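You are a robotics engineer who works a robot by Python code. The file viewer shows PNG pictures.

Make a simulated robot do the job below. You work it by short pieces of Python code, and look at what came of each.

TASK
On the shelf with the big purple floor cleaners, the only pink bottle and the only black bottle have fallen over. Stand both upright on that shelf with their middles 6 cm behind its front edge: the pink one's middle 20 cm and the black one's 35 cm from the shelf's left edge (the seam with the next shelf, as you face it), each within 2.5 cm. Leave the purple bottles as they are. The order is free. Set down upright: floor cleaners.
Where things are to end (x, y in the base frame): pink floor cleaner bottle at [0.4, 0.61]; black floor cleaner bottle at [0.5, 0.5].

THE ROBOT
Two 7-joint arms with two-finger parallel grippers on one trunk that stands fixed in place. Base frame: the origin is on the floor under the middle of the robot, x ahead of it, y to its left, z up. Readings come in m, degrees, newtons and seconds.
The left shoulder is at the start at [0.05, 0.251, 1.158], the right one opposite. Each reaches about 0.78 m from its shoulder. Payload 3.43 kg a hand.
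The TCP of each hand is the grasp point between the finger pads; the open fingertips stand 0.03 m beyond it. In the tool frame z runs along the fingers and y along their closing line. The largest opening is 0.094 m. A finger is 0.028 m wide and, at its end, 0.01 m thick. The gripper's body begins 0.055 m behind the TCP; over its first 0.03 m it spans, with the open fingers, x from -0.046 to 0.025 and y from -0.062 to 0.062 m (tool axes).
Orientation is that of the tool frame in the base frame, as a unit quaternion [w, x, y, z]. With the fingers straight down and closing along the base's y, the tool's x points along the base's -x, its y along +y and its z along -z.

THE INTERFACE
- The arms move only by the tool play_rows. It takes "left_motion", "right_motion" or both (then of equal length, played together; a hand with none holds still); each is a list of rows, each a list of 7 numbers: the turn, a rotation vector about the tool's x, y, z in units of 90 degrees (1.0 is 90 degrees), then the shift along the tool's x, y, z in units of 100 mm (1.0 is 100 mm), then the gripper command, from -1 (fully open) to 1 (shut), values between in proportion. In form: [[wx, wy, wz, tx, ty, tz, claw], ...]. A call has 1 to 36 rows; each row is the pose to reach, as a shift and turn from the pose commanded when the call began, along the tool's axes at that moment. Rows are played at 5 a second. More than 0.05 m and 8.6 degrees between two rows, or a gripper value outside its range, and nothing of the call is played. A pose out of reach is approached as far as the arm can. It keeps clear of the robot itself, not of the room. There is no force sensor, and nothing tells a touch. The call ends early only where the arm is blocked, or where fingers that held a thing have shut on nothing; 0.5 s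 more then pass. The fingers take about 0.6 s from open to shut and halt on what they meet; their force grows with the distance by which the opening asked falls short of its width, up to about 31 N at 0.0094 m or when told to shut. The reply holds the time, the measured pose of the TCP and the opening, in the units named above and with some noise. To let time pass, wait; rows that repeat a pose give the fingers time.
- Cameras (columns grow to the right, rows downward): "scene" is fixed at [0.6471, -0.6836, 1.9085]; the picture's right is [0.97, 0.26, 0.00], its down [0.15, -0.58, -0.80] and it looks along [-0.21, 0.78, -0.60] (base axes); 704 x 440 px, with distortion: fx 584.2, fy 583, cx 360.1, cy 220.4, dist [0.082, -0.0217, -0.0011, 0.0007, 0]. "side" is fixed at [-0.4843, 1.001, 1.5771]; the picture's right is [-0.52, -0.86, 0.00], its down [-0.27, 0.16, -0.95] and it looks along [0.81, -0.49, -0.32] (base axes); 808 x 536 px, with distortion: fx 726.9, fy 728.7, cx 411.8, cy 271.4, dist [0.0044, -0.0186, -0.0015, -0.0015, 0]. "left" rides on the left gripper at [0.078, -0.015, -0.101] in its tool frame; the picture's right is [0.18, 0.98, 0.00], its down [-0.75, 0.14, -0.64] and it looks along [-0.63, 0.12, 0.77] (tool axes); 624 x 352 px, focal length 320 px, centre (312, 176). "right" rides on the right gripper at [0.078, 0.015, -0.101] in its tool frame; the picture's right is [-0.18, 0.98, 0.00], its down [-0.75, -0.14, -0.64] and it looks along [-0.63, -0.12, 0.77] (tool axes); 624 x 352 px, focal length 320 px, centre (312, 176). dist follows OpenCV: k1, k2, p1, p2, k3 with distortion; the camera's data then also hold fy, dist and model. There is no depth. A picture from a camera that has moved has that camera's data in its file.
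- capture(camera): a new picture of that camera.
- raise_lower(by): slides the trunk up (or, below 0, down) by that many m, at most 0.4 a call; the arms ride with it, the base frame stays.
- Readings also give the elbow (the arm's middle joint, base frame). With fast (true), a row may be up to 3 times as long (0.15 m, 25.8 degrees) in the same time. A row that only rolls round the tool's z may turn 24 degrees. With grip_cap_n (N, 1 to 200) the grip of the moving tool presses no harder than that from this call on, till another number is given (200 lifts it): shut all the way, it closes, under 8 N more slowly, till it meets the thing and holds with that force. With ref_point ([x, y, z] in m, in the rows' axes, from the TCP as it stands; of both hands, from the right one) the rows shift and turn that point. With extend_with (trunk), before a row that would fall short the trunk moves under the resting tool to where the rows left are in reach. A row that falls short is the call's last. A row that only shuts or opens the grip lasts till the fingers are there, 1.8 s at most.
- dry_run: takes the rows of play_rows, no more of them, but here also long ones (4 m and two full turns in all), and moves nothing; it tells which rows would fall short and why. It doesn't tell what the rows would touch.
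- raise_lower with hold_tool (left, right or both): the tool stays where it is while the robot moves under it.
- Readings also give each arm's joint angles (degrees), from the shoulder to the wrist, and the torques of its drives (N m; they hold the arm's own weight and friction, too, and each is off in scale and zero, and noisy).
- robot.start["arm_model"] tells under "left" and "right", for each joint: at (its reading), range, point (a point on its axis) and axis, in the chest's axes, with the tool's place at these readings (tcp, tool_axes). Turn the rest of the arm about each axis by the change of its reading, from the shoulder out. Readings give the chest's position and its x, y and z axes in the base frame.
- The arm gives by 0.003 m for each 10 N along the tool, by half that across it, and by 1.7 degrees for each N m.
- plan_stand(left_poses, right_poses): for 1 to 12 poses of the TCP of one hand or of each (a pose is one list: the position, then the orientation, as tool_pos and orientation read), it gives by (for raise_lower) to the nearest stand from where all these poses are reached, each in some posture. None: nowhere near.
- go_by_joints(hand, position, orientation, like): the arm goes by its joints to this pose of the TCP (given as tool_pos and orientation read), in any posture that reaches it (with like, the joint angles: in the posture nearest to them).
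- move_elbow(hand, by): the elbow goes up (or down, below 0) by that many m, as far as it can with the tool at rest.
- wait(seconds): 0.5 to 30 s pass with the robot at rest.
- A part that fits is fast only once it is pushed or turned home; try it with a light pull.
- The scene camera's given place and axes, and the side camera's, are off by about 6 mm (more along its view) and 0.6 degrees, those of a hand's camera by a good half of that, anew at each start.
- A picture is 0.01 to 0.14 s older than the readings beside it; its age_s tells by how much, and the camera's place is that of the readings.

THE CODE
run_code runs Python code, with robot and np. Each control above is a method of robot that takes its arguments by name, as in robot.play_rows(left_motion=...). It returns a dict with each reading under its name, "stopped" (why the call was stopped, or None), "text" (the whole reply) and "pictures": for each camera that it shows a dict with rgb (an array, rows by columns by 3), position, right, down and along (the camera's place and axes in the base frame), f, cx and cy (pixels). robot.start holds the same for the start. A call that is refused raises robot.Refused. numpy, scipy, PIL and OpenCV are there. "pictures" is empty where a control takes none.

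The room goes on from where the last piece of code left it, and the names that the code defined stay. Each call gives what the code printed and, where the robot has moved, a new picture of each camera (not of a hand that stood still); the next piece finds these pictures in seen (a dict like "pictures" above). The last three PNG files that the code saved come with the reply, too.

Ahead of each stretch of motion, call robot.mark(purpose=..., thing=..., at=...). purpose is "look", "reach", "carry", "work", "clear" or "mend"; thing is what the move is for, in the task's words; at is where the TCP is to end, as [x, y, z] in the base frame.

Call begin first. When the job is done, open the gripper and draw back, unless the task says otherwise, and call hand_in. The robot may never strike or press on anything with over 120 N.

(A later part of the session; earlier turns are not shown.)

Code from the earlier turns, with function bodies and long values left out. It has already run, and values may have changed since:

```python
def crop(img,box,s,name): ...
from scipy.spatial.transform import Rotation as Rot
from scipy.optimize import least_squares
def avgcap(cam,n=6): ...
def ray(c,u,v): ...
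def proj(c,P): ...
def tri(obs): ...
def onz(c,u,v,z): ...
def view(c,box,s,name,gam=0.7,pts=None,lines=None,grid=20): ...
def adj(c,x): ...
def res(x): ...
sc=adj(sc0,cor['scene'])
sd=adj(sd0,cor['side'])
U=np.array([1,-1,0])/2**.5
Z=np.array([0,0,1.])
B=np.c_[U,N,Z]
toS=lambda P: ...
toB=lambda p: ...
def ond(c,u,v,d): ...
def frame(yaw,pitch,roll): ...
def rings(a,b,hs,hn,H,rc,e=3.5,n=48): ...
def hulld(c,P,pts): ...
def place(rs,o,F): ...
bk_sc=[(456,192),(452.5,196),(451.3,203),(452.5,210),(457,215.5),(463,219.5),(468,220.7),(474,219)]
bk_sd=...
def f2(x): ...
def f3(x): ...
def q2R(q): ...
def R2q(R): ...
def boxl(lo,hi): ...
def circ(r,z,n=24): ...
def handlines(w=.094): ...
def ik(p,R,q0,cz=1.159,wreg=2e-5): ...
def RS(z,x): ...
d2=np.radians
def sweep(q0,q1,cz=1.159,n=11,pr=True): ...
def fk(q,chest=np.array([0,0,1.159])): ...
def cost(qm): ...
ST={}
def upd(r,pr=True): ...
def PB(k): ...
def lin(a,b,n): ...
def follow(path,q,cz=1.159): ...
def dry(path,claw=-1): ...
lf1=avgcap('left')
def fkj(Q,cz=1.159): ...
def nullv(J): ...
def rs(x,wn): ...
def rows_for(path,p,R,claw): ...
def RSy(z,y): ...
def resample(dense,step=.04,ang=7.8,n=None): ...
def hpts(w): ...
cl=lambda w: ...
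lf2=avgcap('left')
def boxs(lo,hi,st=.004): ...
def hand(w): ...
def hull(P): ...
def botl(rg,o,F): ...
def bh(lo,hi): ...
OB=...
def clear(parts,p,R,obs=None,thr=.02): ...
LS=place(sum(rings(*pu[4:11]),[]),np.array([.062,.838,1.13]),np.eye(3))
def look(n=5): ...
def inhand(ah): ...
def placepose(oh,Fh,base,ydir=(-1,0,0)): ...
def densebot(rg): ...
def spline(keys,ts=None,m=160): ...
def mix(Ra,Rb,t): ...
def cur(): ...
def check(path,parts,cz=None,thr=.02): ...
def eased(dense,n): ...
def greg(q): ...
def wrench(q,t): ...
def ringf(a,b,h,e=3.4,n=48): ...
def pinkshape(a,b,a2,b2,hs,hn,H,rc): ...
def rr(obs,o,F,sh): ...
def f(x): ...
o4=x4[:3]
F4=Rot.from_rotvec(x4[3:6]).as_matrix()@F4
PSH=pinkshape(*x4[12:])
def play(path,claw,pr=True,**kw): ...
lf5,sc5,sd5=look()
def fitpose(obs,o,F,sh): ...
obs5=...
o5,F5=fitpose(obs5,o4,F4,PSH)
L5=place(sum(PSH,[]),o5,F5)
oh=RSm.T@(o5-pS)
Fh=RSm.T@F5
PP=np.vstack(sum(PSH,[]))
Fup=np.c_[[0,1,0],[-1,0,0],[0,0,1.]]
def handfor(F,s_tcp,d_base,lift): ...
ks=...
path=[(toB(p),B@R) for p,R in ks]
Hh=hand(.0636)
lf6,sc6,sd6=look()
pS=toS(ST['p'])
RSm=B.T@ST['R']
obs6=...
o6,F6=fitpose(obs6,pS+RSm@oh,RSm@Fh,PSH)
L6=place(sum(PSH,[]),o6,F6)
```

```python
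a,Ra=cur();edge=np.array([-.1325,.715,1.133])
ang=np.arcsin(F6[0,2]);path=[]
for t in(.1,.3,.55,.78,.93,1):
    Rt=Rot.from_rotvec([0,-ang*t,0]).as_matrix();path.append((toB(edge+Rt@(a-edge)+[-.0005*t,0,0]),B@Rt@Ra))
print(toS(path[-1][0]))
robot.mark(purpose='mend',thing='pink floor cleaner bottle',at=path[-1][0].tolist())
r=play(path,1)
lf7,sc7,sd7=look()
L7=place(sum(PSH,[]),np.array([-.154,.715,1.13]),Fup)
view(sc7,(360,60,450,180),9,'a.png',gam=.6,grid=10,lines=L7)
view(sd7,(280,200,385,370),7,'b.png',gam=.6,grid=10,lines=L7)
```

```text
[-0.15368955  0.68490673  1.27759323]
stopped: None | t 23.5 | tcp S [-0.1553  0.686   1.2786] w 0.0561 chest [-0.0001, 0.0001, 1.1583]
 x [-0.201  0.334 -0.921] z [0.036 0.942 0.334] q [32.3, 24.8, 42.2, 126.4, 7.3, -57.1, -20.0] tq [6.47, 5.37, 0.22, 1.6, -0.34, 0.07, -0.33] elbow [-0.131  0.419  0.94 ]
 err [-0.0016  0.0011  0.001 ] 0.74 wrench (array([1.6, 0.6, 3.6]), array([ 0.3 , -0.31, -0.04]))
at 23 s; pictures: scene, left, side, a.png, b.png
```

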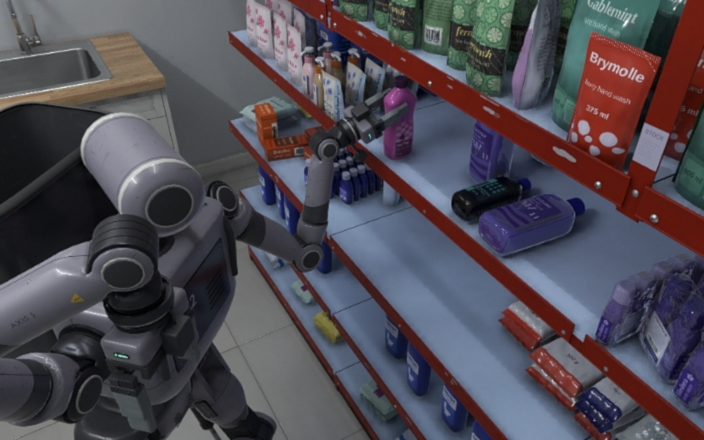

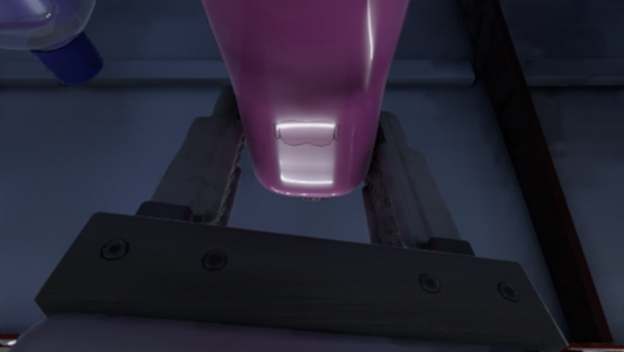

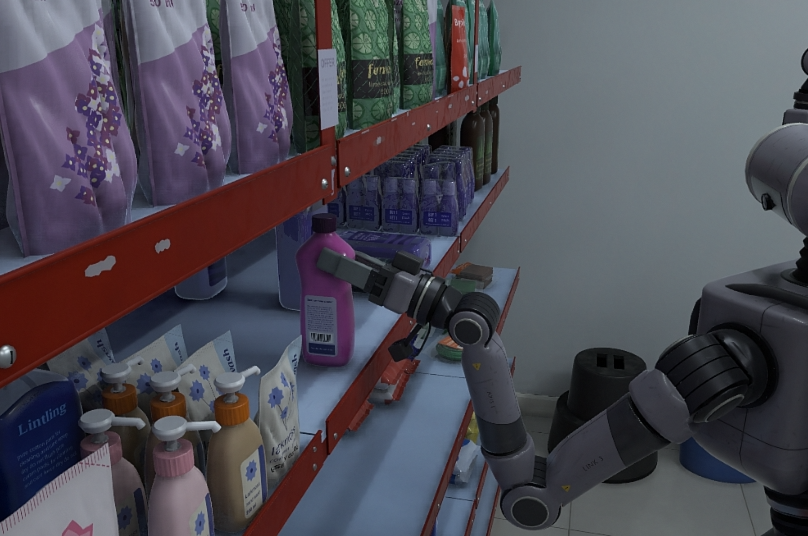

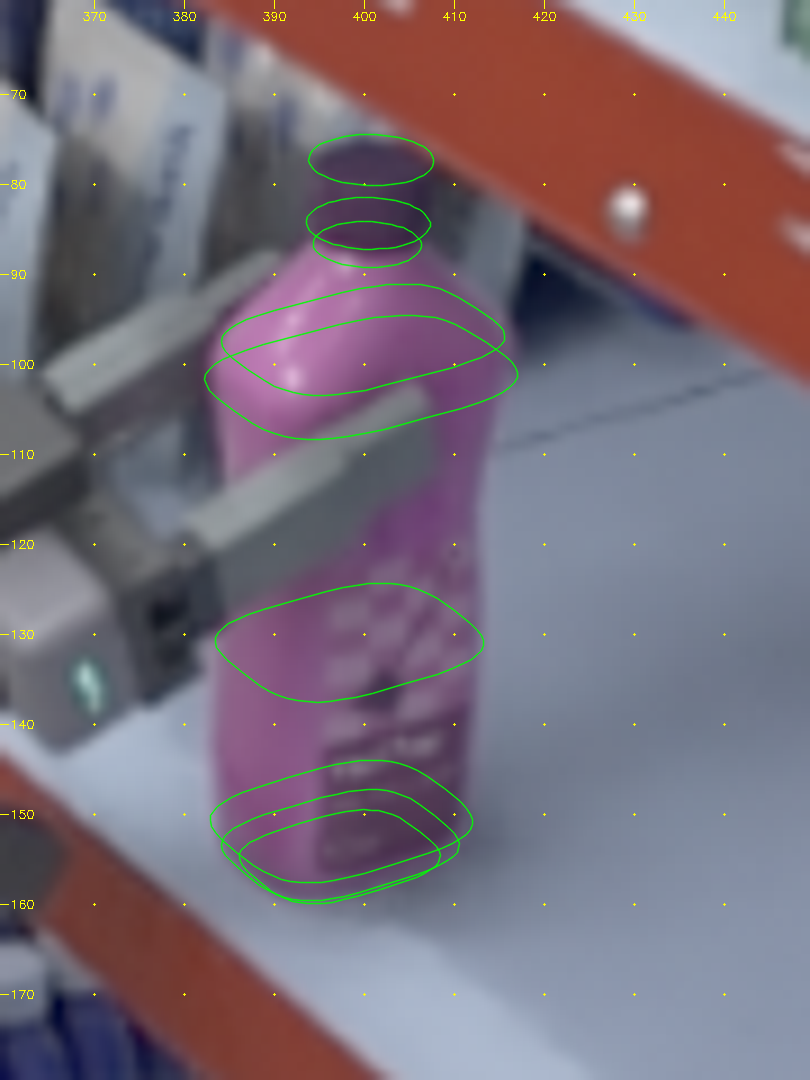

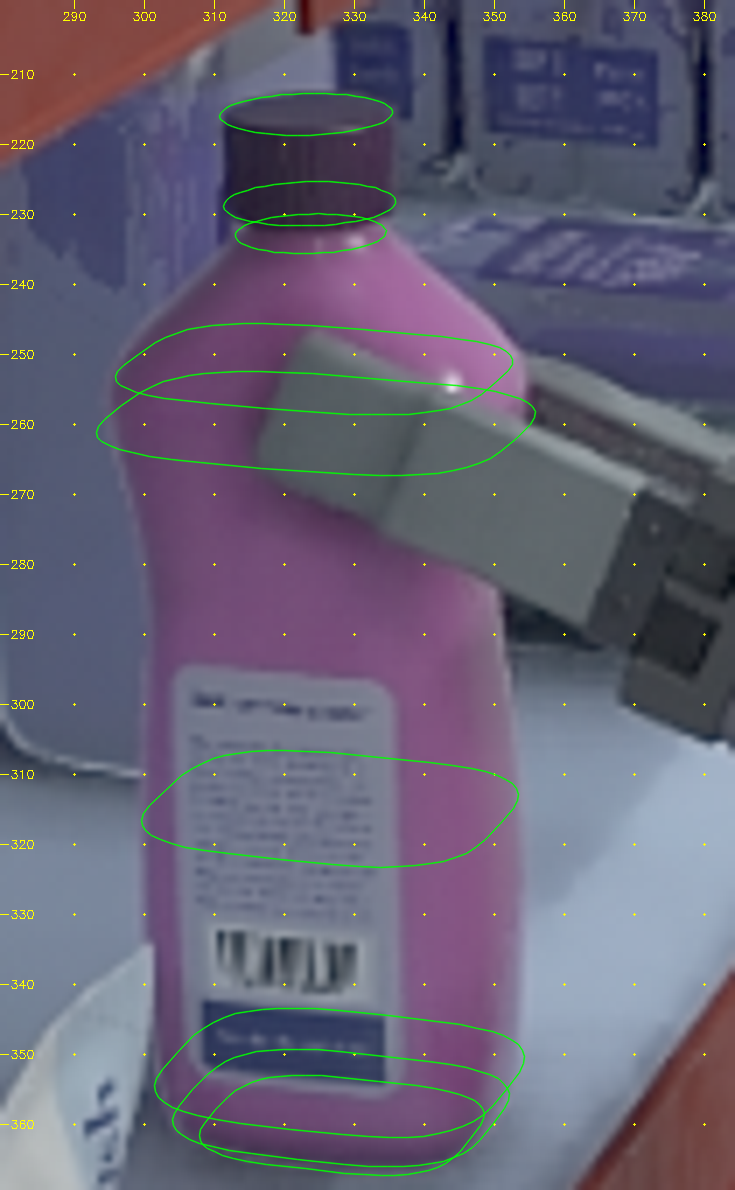

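```python
a,Ra=cur()
OB['pink']=[hull(np.vstack(p)@Fup.T+[-.154,.715,1.13]) for p in (PSH[0]+PSH[1][:1],PSH[1],PSH[2])]
H94=hand(.094)
path=[(toB(a),B@Ra)]*3+[(toB(a+d_),B@Ra) for d_ in([0,-.002,0],[0,-.008,0],[0,-.02,.002],[0,-.036,.005],[.002,-.05,.009],[.006,-.058,.012])]
claws=[cl(.058),cl(.066),cl(.08),-1,-1,-1,-1,-1,-1]
check(path[2:],H94);print(dry(path,claws))
robot.mark(purpose='clear',thing='pink floor cleaner bottle',at=path[-1][0].tolist())
r=play(path[1:],claws[1:])
lf8,sc8,sd8=look()
view(sc8,(360,60,450,180),8,'a.png',gam=.6,grid=10,lines=L7)
view(sd8,(280,200,385,370),6,'b.png',gam=.6,grid=10,lines=L7)
view(sc8,(440,165,540,230),13,'c.png',gam=.45,grid=10)
```

```text
[-0.154  0.685  1.278] [ 32.  25.  42. 127.   8. -58. -20.] 0.0 [-0.13  0.42  0.94] {('f+', 'pink'): 0.0143, ('f-', 'pink'): 0.0119}
[-0.154  0.683  1.278] [ 32.  25.  42. 127.   8. -58. -20.] 0.0 [-0.13  0.42  0.94] {('f+', 'pink'): 0.0145, ('f-', 'pink'): 0.012}
[-0.154  0.677  1.278] [ 31.  25.  43. 128.   8. -59. -20.] 0.0 [-0.13  0.42  0.94] {('f+', 'pink'): 0.0145, ('f-', 'pink'): 0.012}
[-0.154  0.665  1.28 ] [ 31.  24.  43. 131.   8. -61. -20.] 0.0 [-0.13  0.41  0.94] {('f+', 'pink'): 0.0161, ('f-', 'pink'): 0.0119}
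[-0.154  0.649  1.283] [ 31.  24.  43. 134.   7. -64. -20.] 0.0 [-0.13  0.41  0.94] {('f+', 'pink'): 0.0197, ('f-', 'pink'): 0.013}
[-0.152  0.635  1.287] [ 32.  24.  42. 137.   7. -67. -19.] 0.0 [-0.13  0.42  0.94] {}
[-0.148  0.627  1.29 ] [ 32.  24.  41. 139.   6. -69. -19.] 0.0 [-0.13  0.42  0.94] {}
every row is in reach
stopped: None | t 26.5 | tcp S [-0.1469  0.6289  1.2885] w 0.0939 chest [0.0, 0.0004, 1.1583]
 x [-0.209  0.33  -0.921] z [0.036 0.943 0.33 ] q [31.8, 24.2, 41.3, 138.6, 5.5, -68.7, -18.3] tq [7.12, 6.15, -0.3, 1.11, 0.19, 1.05, 0.0] elbow [-0.128  0.417  0.941]
 err [ 0.0008  0.002  -0.0011] 0.26 wrench (array([ 1.3, -2.2, -2.4]), array([ 0.2 , -0.14,  0.35]))
at 26 s; pictures: scene, left, side, a.png, b.png, c.png
```

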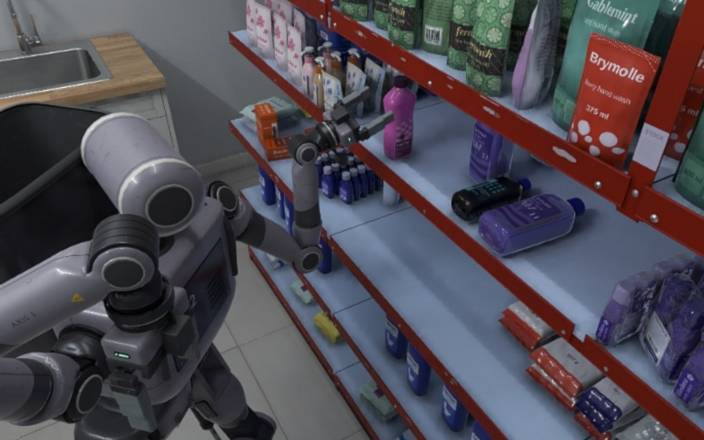

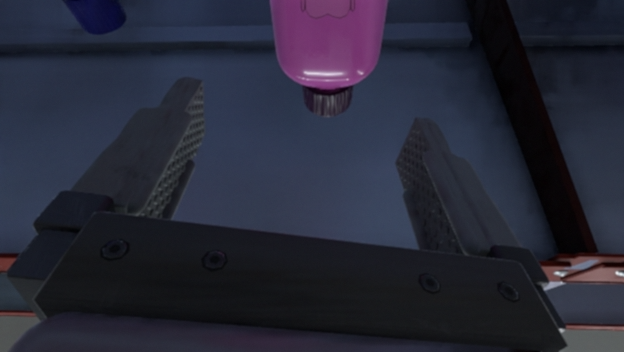

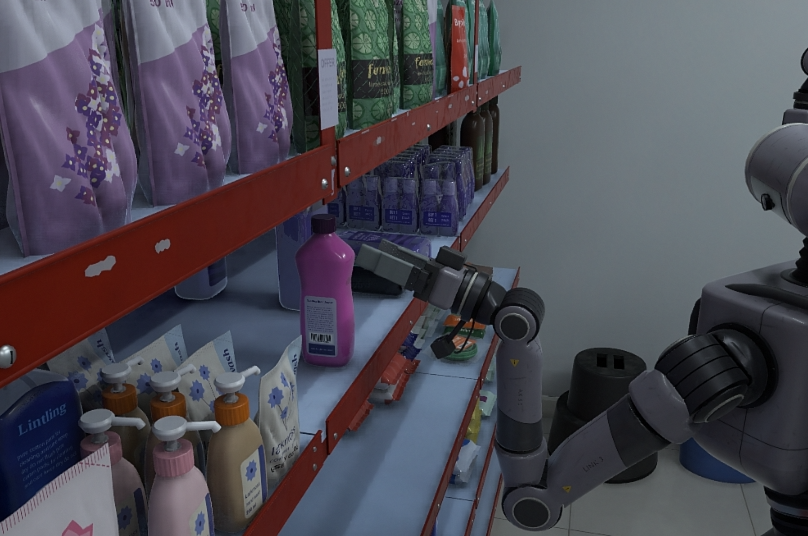

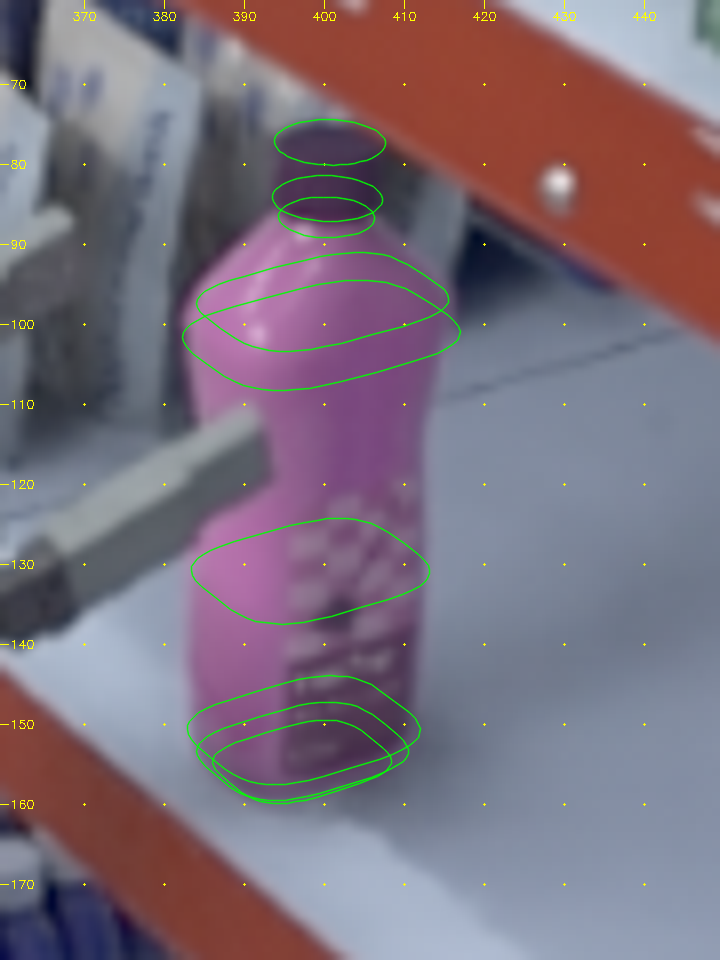

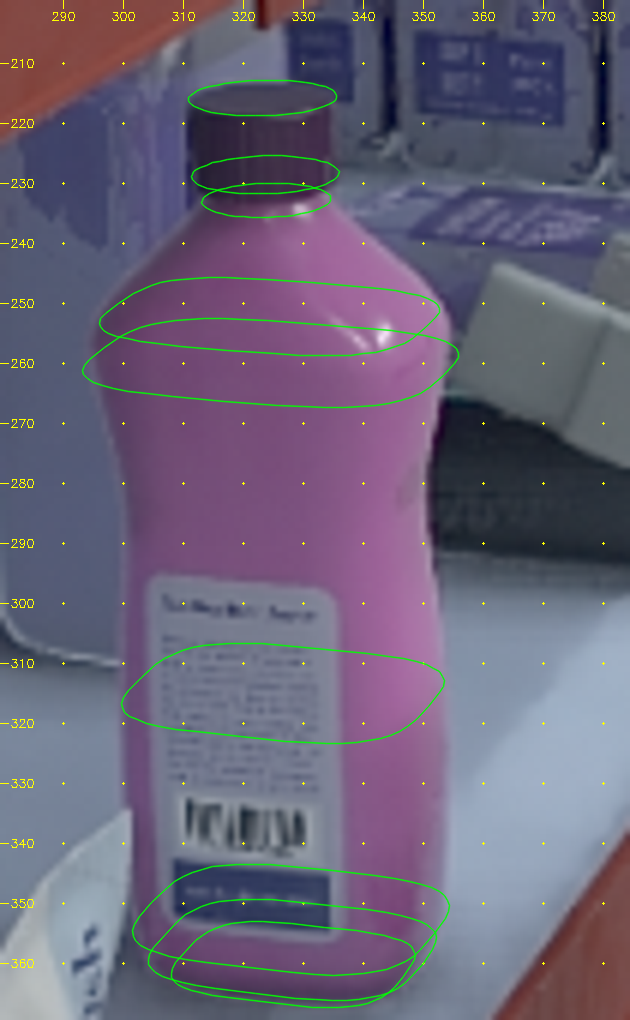

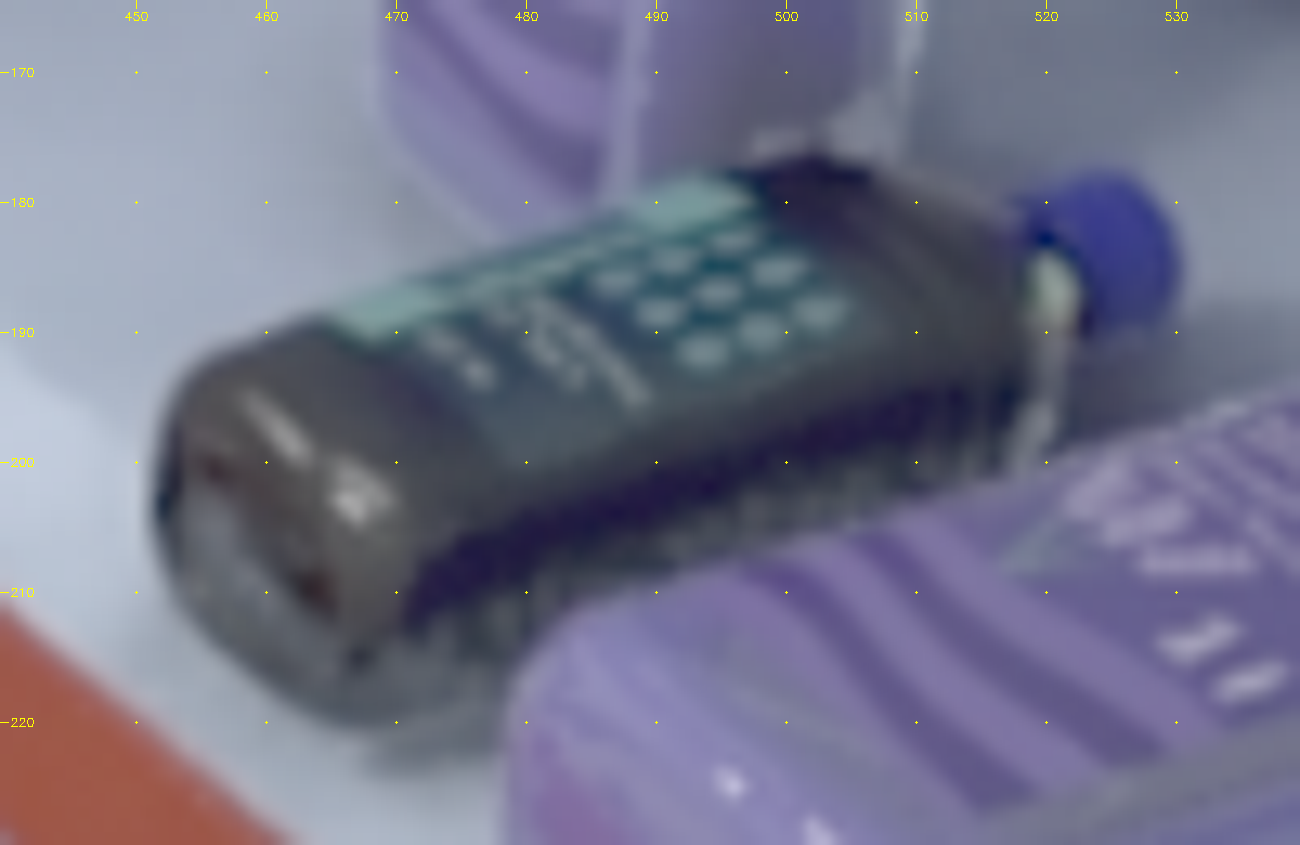

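```python
P,e=tri([(lf5,461,119),(lf6,552,47),(lf7,474,82),(lf8,471,45)]);print('rib end',toS(P).round(3),np.round(e,3))
def ons(c,u,v,s_):
    o,r=ray(c,u,v);return toS(o+r*(s_-o@U)/(r@U)).round(3)
print('bracket top front',ons(lf8,557,252,-.34),'bracket bottom front',ons(lf8,590,250,-.345),'rail bottom',toS(ond(lf8,580,256,.63)).round(3))
def blackshape(a,b,hs,hn,H,rc,e):
    body=[ringf(a-.008,b-.007,0,e),ringf(a-.003,b-.003,.003,e),ringf(a,b,.011,e),ringf(a,b,hs/2,e),ringf(a,b,hs,e),ringf(a-.005,b-.004,hs+.012,e),ringf(rc-.002,rc-.002,hn-.005,2)]
    return body,[ringf(rc,rc,hn,2),ringf(rc,rc,H,2)]
obsb=[(sc,0,bk_sc[:-1]+[(463,189),(472,185.7),(482,181.8),(492,178.2),(501,176.2),(507,177),(521.7,193),(520,198.5)]),(sd,0,bk_sd),
(sc,1,[(519,179.7),(524,177.5),(528,179.7),(530.3,185),(529,188.5),(524,190.7)]),
(lf2,0,[(172,0),(195,11),(220,17.5),(240,19.5),(255,13),(263,2)]),(lf1,0,[(484,185),(492,177),(505,173),(530,174),(548,180),(558,193),(570,220),(578,241)])]
def f(x):
    r=rr(obsb,x[:3],frame(x[3],0,0),blackshape(*x[4:]));r[-14:]*=.25;return np.r_[r,(x[2]-x[5]-1.13)/.001]
s=least_squares(f,[.147,.679,1.158,1.56,.033,.028,.135,.17,.192,.016,3.3],x_scale=.01);bk2=s.x;print(bk2.round(4),np.degrees(bk2[3]),s.fun.round(1))
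BSH=blackshape(*bk2[4:]);ob=bk2[:3];Fb=frame(bk2[3],0,0);OB['black']=botl(BSH,ob,Fb);LB=place(sum(BSH,[]),ob,Fb)
view(sc8,(440,165,540,230),11,'a.png',gam=.45,grid=10,lines=LB+LS)
view(lf8,(0,0,624,352),2,'b.png',gam=.5)
```

```text
rib end [-0.335  0.911  1.448] [0.001 0.002 0.    0.002]
bracket top front [-0.34   0.642  1.444] bracket bottom front [-0.345  0.636  1.417] rail bottom [-0.333  0.63   1.414]
[0.1468 0.6784 1.1587 1.5568 0.0329 0.0285 0.1377 0.1834 0.1928 0.0147
 3.4936] 89.20091982616471 [-0.4 -0.4 -0.2 -0.2  0.1 -0.4 -0.3  0.1  0.3  0.8  0.9 -0.  -0.3 -0.2
  1.1  0.7  0.2  0.2 -0.1 -0.5 -0.3  0.1  0.4  0.4 -0.1  0.3  0.8  0.6
 -0.1 -0.8  0.1  0.1  0.2 -0.1  0.1 -0.2 -0.2  0.4  0.1 -0.2 -0.7 -1.
 -0.9  0.9  0.3 -0.1  0.2 -0.1 -0.6 -0.5 -0.8  0.2]
at 26 s; pictures: a.png, b.png
```

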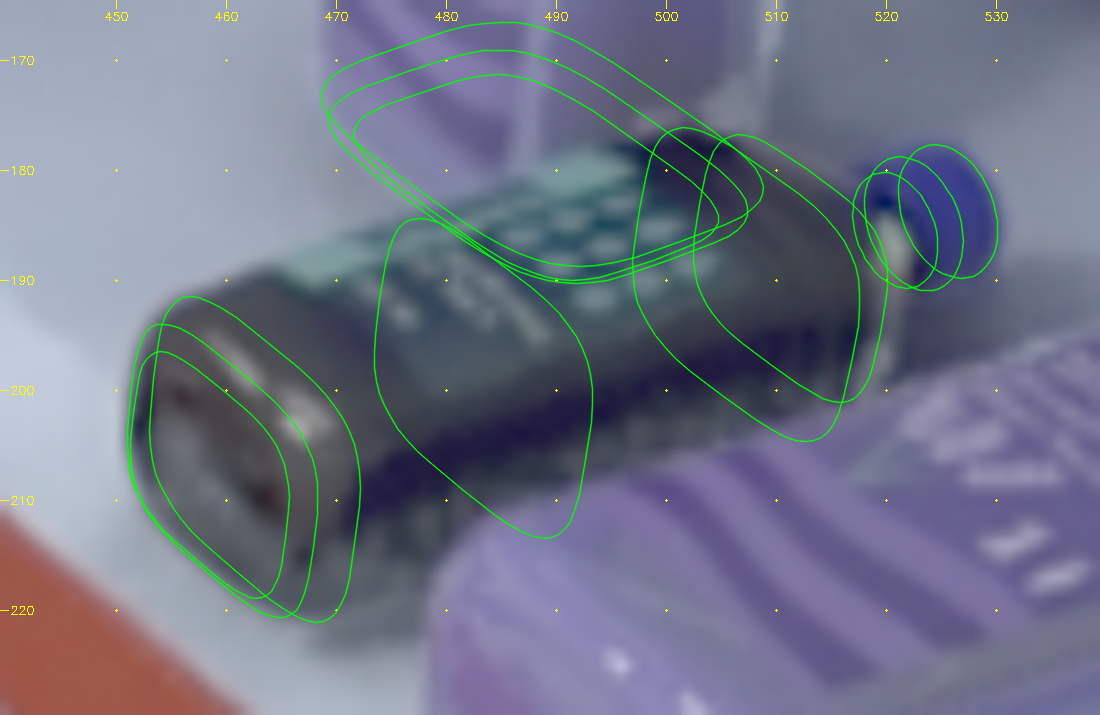

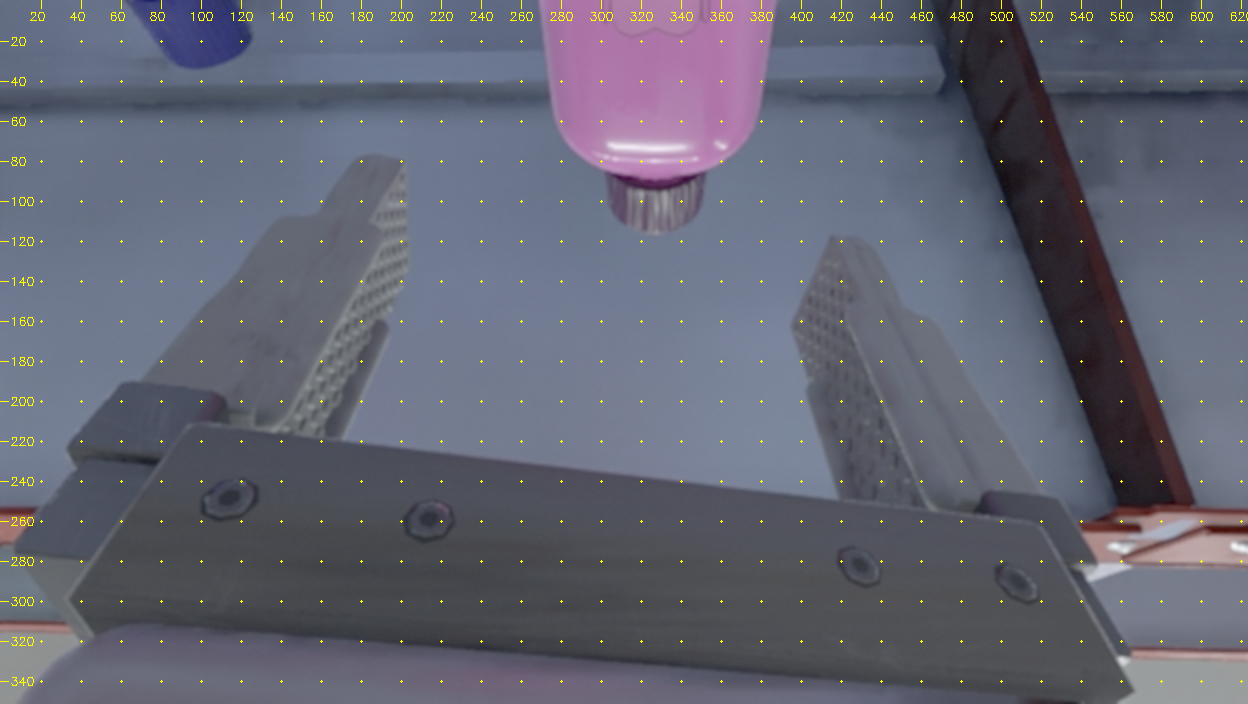

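```python
Fbu=np.c_[[-1,0,0],[0,-1,0],[0,0,1.]]
BP=densebot(BSH)
def bgrasp(th,h,off):
    z=np.cos(d2(th))*Fb[:,2]-np.sin(d2(th))*Z;R=RS(z,-Z);p=ob+h*Fb[:,2]-off*z;return p,R
for th in(72,75,78):
  for h in(.062,.07,.078):
    p,R=bgrasp(th,h,.011);W=p-.19*R[:,2];dist=np.linalg.norm(toB(W)-[.05,.2511,1.214])
    ohb=R.T@(ob-p);Fhb=R.T@Fb;Rq=Fbu@Fhb.T;pq=np.array([.001,.706,1.13])-Rq@ohb
    print(th,h,round(dist,4),clear(hand(.088),p,R,thr=.012),'|',clear(hand(.066),pq,Rq,thr=.025))
```

```text
72 0.062 0.5644 {('f+', 'black'): 0.0111, ('f+', 'shelf'): 0.0063, ('f-', 'black'): 0.0111, ('f-', 'shelf'): 0.0063} | {('f+', 'lip'): 0.0165, ('f-', 'lip'): 0.0165, ('body', 'shelf'): 0.014, ('body', 'lip'): 0.0048, ('cam', 'shelf'): 0.0201, ('cam', 'lip'): 0.0174}
72 0.07 0.571 {('f+', 'black'): 0.0111, ('f+', 'shelf'): 0.0063, ('f-', 'black'): 0.0111, ('f-', 'shelf'): 0.0063} | {('f+', 'lip'): 0.0245, ('f-', 'lip'): 0.0245, ('body', 'shelf'): 0.0204, ('body', 'lip'): 0.0102, ('cam', 'shelf'): 0.0171, ('cam', 'lip'): 0.0135}
72 0.078 0.5777 {('f+', 'black'): 0.0111, ('f+', 'shelf'): 0.0063, ('f-', 'black'): 0.0111, ('f-', 'shelf'): 0.0063} | {('body', 'lip'): 0.0164, ('cam', 'shelf'): 0.0171, ('cam', 'lip'): 0.0131}
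75 0.062 0.5735 {('f+', 'black'): 0.0111, ('f+', 'shelf'): 0.0067, ('f-', 'black'): 0.0111, ('f-', 'shelf'): 0.0067} | {('f+', 'lip'): 0.0196, ('f-', 'lip'): 0.0196, ('body', 'shelf'): 0.0176, ('body', 'lip'): 0.0072, ('cam', 'shelf'): 0.0231, ('cam', 'lip'): 0.0191}
75 0.07 0.5802 {('f+', 'black'): 0.0111, ('f+', 'shelf'): 0.0067, ('f-', 'black'): 0.0111, ('f-', 'shelf'): 0.0067} | {('body', 'shelf'): 0.0235, ('body', 'lip'): 0.0138, ('cam', 'shelf'): 0.0231, ('cam', 'lip'): 0.0191}
75 0.078 0.5869 {('f+', 'black'): 0.0111, ('f+', 'shelf'): 0.0067, ('f-', 'black'): 0.0111, ('f-', 'shelf'): 0.0067} | {('body', 'lip'): 0.0197, ('cam', 'shelf'): 0.0231, ('cam', 'lip'): 0.0191}
78 0.062 0.5827 {('f+', 'black'): 0.0111, ('f+', 'shelf'): 0.0072, ('f-', 'black'): 0.0111, ('f-', 'shelf'): 0.0072} | {('f+', 'lip'): 0.0228, ('f-', 'lip'): 0.0228, ('body', 'shelf'): 0.0213, ('body', 'lip'): 0.0103, ('cam', 'lip'): 0.0249}
78 0.07 0.5894 {('f+', 'black'): 0.0111, ('f+', 'shelf'): 0.0072, ('f-', 'black'): 0.0111, ('f-', 'shelf'): 0.0072} | {('body', 'lip'): 0.0173, ('cam', 'lip'): 0.0249}
78 0.078 0.5962 {('f+', 'black'): 0.0111, ('f+', 'shelf'): 0.0072, ('f-', 'black'): 0.0111, ('f-', 'shelf'): 0.0072} | {('body', 'lip'): 0.0238, ('cam', 'lip'): 0.0249}
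at 26 s; pictures: none, as the robot has not moved
```

```python
TH=73.5
pg,Rgb=bgrasp(TH,.072,.011)
def Rth(th): return bgrasp(th,0,0)[1]
a,Ra=cur()
pre=(np.array([.146,.675,1.228]),Rth(45))
k1=[(a,Ra),(np.array([-.07,.625,1.28]),mix(Ra,pre[1],.2)),(np.array([.06,.645,1.255]),mix(Ra,pre[1],.62)),pre]
p1=eased(spline(k1,[0,.8,2.1,3]),12)
print(dry(p1));check(p1,H94,thr=.025)
qsave=ST['q'].copy();q=follow(p1,ST['q'])[-1][0]
for cz in np.linspace(1.159,1.214,6): q,e=ik(*p1[-1],q,cz,1e-4)
ST['q']=q
k2=[pre,(np.array([.147,.718,1.195]),Rth(62)),(pg,Rgb)]
p2=eased(spline(k2),9);check(p2,hand(.088),cz=1.214,thr=.03)
ST['q']=follow(p2,q,1.214)[-1][0]
ohb=Rgb.T@(ob-pg);Fhb=Rgb.T@Fb
def bpose(phi,s_,d_,lift):
    F=mix(Fb,Fbu,phi/90);R=F@Fhb.T;rel=R@ohb;low=(BP@F.T)[:,2].min();return np.array([s_,d_,1.13+lift-low-rel[2]]),R
k3=[(pg,Rgb),bpose(4,.149,.746,.005),bpose(25,.15,.732,.008),bpose(55,.135,.708,.008),bpose(80,.08,.696,.008),bpose(90,.001,.695,.008)]
p3=eased(spline(k3,[0,.25,1,2,3,3.8]),18)
Hb=hand(.066);Hb['bot']=BP@Fhb.T+ohb
OBb=OB.pop('black');check(p3,Hb,cz=1.214,thr=.02);OB['black']=OBb
ST['q']=qsave
```

```text
every row is in reach
[-0.14   0.626  1.289] [ 33.  24.  39. 139.   3. -71. -18.] 0.0 [-0.12  0.42  0.94] {('f+', 'pink'): 0.0232}
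[-0.117  0.625  1.286] [ 36.  23.  33. 139.  -3. -76. -16.] 0.0001 [-0.11  0.42  0.95] {('f+', 'pink'): 0.017}
[-0.083  0.625  1.282] [ 42.  20.  23. 137. -13. -84. -13.] 0.0001 [-0.08  0.43  0.96] {('f+', 'pink'): 0.0179}
[-0.047  0.626  1.276] [ 47.  17.  15. 134. -22. -91. -11.] 0.0001 [-0.05  0.43  0.98] {}
[-0.012  0.63   1.27 ] [ 52.  14.   9. 128. -29. -97.  -8.] 0.0001 [-0.02  0.43  1.  ] {}
[0.021 0.637 1.264] [  57.   10.    5.  121.  -34. -101.   -5.] 0.0001 [0.   0.43 1.01] {}
[0.052 0.643 1.257] [  61.    7.    3.  113.  -37. -105.   -2.] 0.0 [0.02 0.43 1.03] {}
[0.079 0.65  1.25 ] [  65.    4.    3.  105.  -39. -108.    2.] 0.0 [0.04 0.42 1.05] {}
[0.105 0.658 1.242] [  69.    1.    4.   96.  -39. -109.    5.] 0.0 [0.05 0.42 1.07] {}
[0.127 0.667 1.235] [  73.   -0.    5.   87.  -39. -111.    9.] 0.0001 [0.06 0.42 1.09] {('f-', 'black'): 0.0214}
[0.141 0.673 1.23 ] [  76.   -1.    7.   80.  -39. -111.   12.] 0.0 [0.07 0.42 1.11] {('f-', 'black'): 0.022, ('f-', 'lying'): 0.0233}
[0.146 0.675 1.228] [  77.   -2.    8.   78.  -39. -111.   13.] 0.0 [0.07 0.42 1.11] {('f-', 'black'): 0.0242, ('f-', 'lying'): 0.0182}
[0.146 0.678 1.226] [  68.   -2.    9.   83.  -38. -108.   14.] 0.0 [0.06 0.41 1.12] {('f+', 'black'): 0.0215, ('f-', 'black'): 0.0206, ('f-', 'lying'): 0.0201}
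[0.146 0.686 1.22 ] [  70.   -2.   11.   79.  -37. -109.   14.] 0.0 [0.06 0.41 1.13] {('f+', 'black'): 0.0175, ('f-', 'black'): 0.0165, ('f-', 'lying'): 0.0181}
[0.146 0.696 1.212] [  72.   -1.   13.   74.  -36. -109.   14.] 0.0 [0.06 0.42 1.14] {('f+', 'black'): 0.0139, ('f-', 'black'): 0.013, ('f-', 'lying'): 0.0169, ('cyl', 'upper'): 0.0252}
[0.147 0.706 1.205] [  75.    0.   14.   68.  -35. -109.   15.] 0.0 [0.06 0.42 1.15] {('f+', 'black'): 0.0121, ('f-', 'black'): 0.0113, ('f-', 'lying'): 0.0156, ('cyl', 'upper'): 0.0114}
[0.147 0.716 1.197] [  78.    2.   16.   61.  -34. -109.   16.] 0.0001 [0.06 0.43 1.17] {('f+', 'black'): 0.0115, ('f-', 'black'): 0.0109, ('f-', 'lying'): 0.0137, ('cyl', 'upper'): 0.0137}
[0.147 0.726 1.188] [  81.    3.   18.   54.  -33. -108.   17.] 0.0001 [0.05 0.44 1.18] {('f+', 'black'): 0.0114, ('f+', 'shelf'): 0.0252, ('f-', 'black'): 0.0109, ('f-', 'lying'): 0.0131, ('f-', 'shelf'): 0.0252, ('cyl', 'upper'): 0.0174}
[0.147 0.736 1.18 ] [  84.    5.   20.   44.  -32. -106.   19.] 0.0001 [0.04 0.45 1.2 ] {('f+', 'black'): 0.0113, ('f+', 'shelf'): 0.0165, ('f-', 'black'): 0.011, ('f-', 'lying'): 0.0133, ('f-', 'shelf'): 0.0165, ('cyl', 'upper'): 0.0224}
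[0.148 0.745 1.172] [  89.    8.   21.   33.  -31. -103.   21.] 0.0002 [0.03 0.45 1.23] {('f+', 'black'): 0.0112, ('f+', 'shelf'): 0.0091, ('f-', 'black'): 0.0111, ('f-', 'lying'): 0.0135, ('f-', 'shelf'): 0.0091, ('body', 'black'): 0.0296, ('cyl', 'upper'): 0.0278}
[0.148 0.747 1.169] [  91.    9.   21.   29.  -31. -102.   22.] 0.0001 [0.03 0.46 1.24] {('f+', 'black'): 0.0111, ('f+', 'shelf'): 0.0065, ('f-', 'black'): 0.0111, ('f-', 'lying'): 0.0136, ('f-', 'shelf'): 0.0065, ('body', 'black'): 0.0277, ('cyl', 'upper'): 0.0299}
[0.148 0.747 1.172] [  90.    8.   21.   31.  -31. -102.   22.] 0.0 [0.03 0.46 1.23] {('f+', 'shelf'): 0.009, ('f-', 'shelf'): 0.009, ('bot', 'standing'): 0.0093, ('bot', 'shelf'): 0.0018}
[0.149 0.746 1.177] [  88.    7.   20.   36.  -31. -103.   20.] 0.0001 [0.04 0.45 1.22] {('f+', 'shelf'): 0.0143, ('f-', 'shelf'): 0.0143, ('bot', 'standing'): 0.0102, ('bot', 'shelf'): 0.0047}
[0.149 0.744 1.184] [  83.    5.   18.   46.  -32. -103.   19.] 0.0001 [0.04 0.45 1.2 ] {('bot', 'standing'): 0.011, ('bot', 'shelf'): 0.0068}
[0.15 0.74 1.19] [  79.    3.   16.   56.  -33. -103.   18.] 0.0001 [0.05 0.44 1.17] {('bot', 'standing'): 0.0123, ('bot', 'shelf'): 0.0079}
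[0.15  0.735 1.196] [  74.    2.   14.   65.  -34. -101.   17.] 0.0001 [0.05 0.43 1.15] {('bot', 'standing'): 0.0145, ('bot', 'shelf'): 0.0084}
[0.15 0.73 1.2 ] [ 69.   1.  12.  72. -35. -98.  17.] 0.0001 [0.05 0.42 1.13] {('bot', 'standing'): 0.0169, ('bot', 'shelf'): 0.0077, ('bot', 'lip'): 0.0196}
[0.148 0.724 1.205] [ 65.   0.  10.  79. -36. -95.  17.] 0.0 [0.05 0.41 1.11] {('bot', 'standing'): 0.0189, ('bot', 'shelf'): 0.0077, ('bot', 'lip'): 0.0193}
[0.145 0.719 1.209] [ 61.   0.   7.  85. -37. -92.  17.] 0.0 [0.04 0.41 1.09] {('bot', 'shelf'): 0.008, ('bot', 'lip'): 0.0185}
[0.141 0.713 1.211] [ 56.   1.   5.  91. -38. -87.  18.] 0.0 [0.04 0.4  1.07] {('bot', 'shelf'): 0.0084, ('bot', 'lip'): 0.016}
[0.135 0.708 1.213] [ 52.   2.   3.  95. -40. -82.  20.] 0.0 [0.02 0.39 1.04] {('bot', 'shelf'): 0.0081, ('bot', 'lip'): 0.0147}
[0.128 0.704 1.213] [ 47.   3.   2.  99. -41. -77.  22.] 0.0 [0.01 0.39 1.03] {('bot', 'shelf'): 0.0069, ('bot', 'lip'): 0.0132}
[0.116 0.701 1.212] [ 42.   5.   1. 103. -42. -71.  25.] 0.0 [-0.01  0.38  1.01] {('bot', 'shelf'): 0.0066, ('bot', 'lip'): 0.0109}
[0.1   0.698 1.212] [ 37.   7.   1. 107. -44. -65.  28.] 0.0 [-0.03  0.38  0.99] {('bot', 'shelf'): 0.007, ('bot', 'lip'): 0.0115}
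[0.075 0.696 1.211] [ 31.  11.   3. 110. -46. -58.  32.] 0.0001 [-0.06  0.37  0.97] {('bot', 'shelf'): 0.0082, ('bot', 'lip'): 0.0151}
[0.044 0.695 1.21 ] [ 25.  14.   6. 114. -46. -52.  35.] 0.0 [-0.09  0.36  0.96] {('bot', 'shelf'): 0.0087, ('bot', 'lip'): 0.0195}
[0.019 0.695 1.208] [ 21.  16.   9. 116. -45. -48.  37.] 0.0 [-0.12  0.36  0.95] {('cam', 'lip'): 0.0191, ('bot', 'shelf'): 0.0085}
[0.006 0.695 1.207] [ 19.  17.  11. 117. -44. -47.  38.] 0.0 [-0.13  0.36  0.95] {('cam', 'lip'): 0.0172, ('bot', 'shelf'): 0.0081}
[1.000e-03 6.950e-01 1.207e+00] [ 18.  17.  12. 118. -43. -46.  38.] 0.0 [-0.13  0.35  0.95] {('body', 'lip'): 0.0197, ('cam', 'lip'): 0.0166, ('bot', 'shelf'): 0.008}
at 26 s; pictures: scene, side
```

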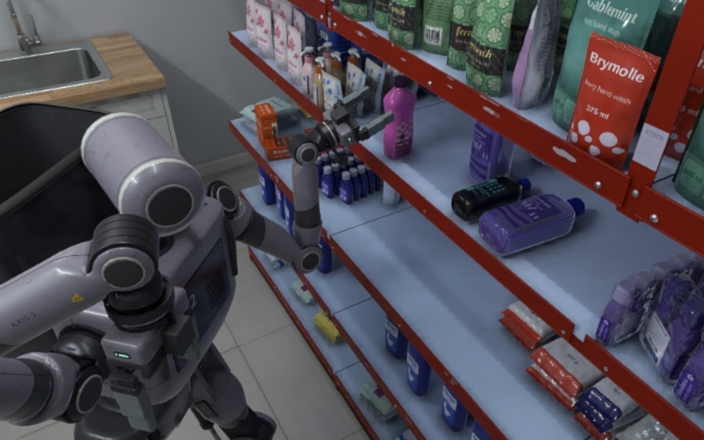

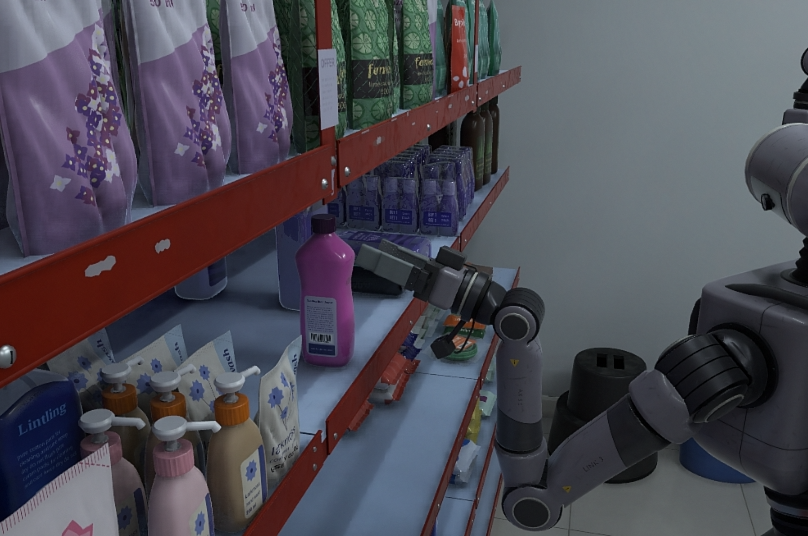

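```python
pre=(np.array([.146,.672,1.218]),Rth(42))
k1=[(a,Ra),(np.array([-.07,.623,1.278]),mix(Ra,pre[1],.2)),(np.array([.06,.642,1.25]),mix(Ra,pre[1],.62)),pre]
p1=eased(spline(k1,[0,.8,2.1,3]),12)
print([clear(H94,toS(p),B.T@R,thr=.016) for p,R in p1],dry(p1))
robot.mark(purpose='reach',thing='black floor cleaner bottle',at=toB(pg).tolist())
r=play(p1,np.r_[np.full(6,-1.),np.full(6,cl(.088))])
if r['stopped'] is None:
    print(r['trunk travel left (down, up)'])
    r=robot.raise_lower(by=float(r['trunk travel left (down, up)'][1]-.003),hold_tool='left');upd(r);print(r['text'])
lf9,sc9,sd9=look()
HL=[l@ST['R'].T+ST['p'] for l in handlines(.088)['fing']]
view(lf9,(80,0,540,260),3,'a.png',gam=.5,lines=LB+HL)
view(sc9,(400,130,560,250),8,'b.png',gam=.55,grid=10,lines=LB+HL)
```

```text
[{}, {}, {}, {}, {}, {}, {}, {}, {}, {('f-', 'black'): 0.0152}, {}, {('f-', 'lying'): 0.0146}] every row is in reach
stopped: None | t 29.3 | tcp S [0.1457 0.6726 1.2191] w 0.0881 chest [0.0007, 0.0004, 1.1591]
 x [-0.008 -0.665 -0.747] z [ 0.01   0.747 -0.665] q [74.2, -7.1, 12.8, 82.6, -46.4, -105.4, 8.6] tq [14.85, -0.56, -2.15, 2.67, -0.03, 0.83, 0.03] elbow [0.084 0.396 1.096]
 err [-0.0003  0.0006  0.0011] 0.32 wrench (array([-2. , -0.7, -1.3]), array([ 0.21, -0.14, -0.22]))
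[-0.374, 0.058]
stopped: None | t 30.8 | tcp S [0.1453 0.6721 1.2177] w 0.0881 chest [-0.0006, -0.0005, 1.2117]
 x [-0.008 -0.664 -0.748] z [ 0.01   0.748 -0.664] q [65.0, -8.4, 13.3, 88.6, -45.4, -101.9, 9.7] tq [14.79, -0.37, -2.16, 2.77, -0.13, 0.72, 0.02] elbow [0.081 0.38  1.105]
clock: 30.8
left_tool_pos: [0.578, 0.3725, 1.2177]
left_orientation: [0.38, -0.344, 0.845, 0.154]
left_width: 0.0881
left_joint angles: [65.0, -8.4, 13.3, 88.6, -45.4, -101.9, 9.7]
left_joint torques: [14.79, -0.37, -2.16, 2.77, -0.13, 0.72, 0.02]
left_elbow: [0.3263, 0.2115, 1.1046]
right_tool_pos: [0.2977, -0.315, 1.3985]
right_orientation: [0.0, 0.0, 1.0, 0.001]
right_width: 0.094
right_joint angles: [-1.5, 140.7, 38.9, 86.3, 145.9, -115.2, 29.6]
right_joint torques: [5.19, 5.58, 3.16, -4.32, 0.03, -0.11, -0.01]
right_elbow: [0.0719, -0.429, 1.4511]
trunk travel left (down, up): [-0.429, 0.003]
chest position: [-0.0006, -0.0005, 1.2117]
chest axes: [[1.0, 0.0, -0.0001], [0.0, 1.0, 0.0], [0.0001, 0.0, 1.0]]
at 31 s; pictures: scene, right, left, side, a.png, b.png
```

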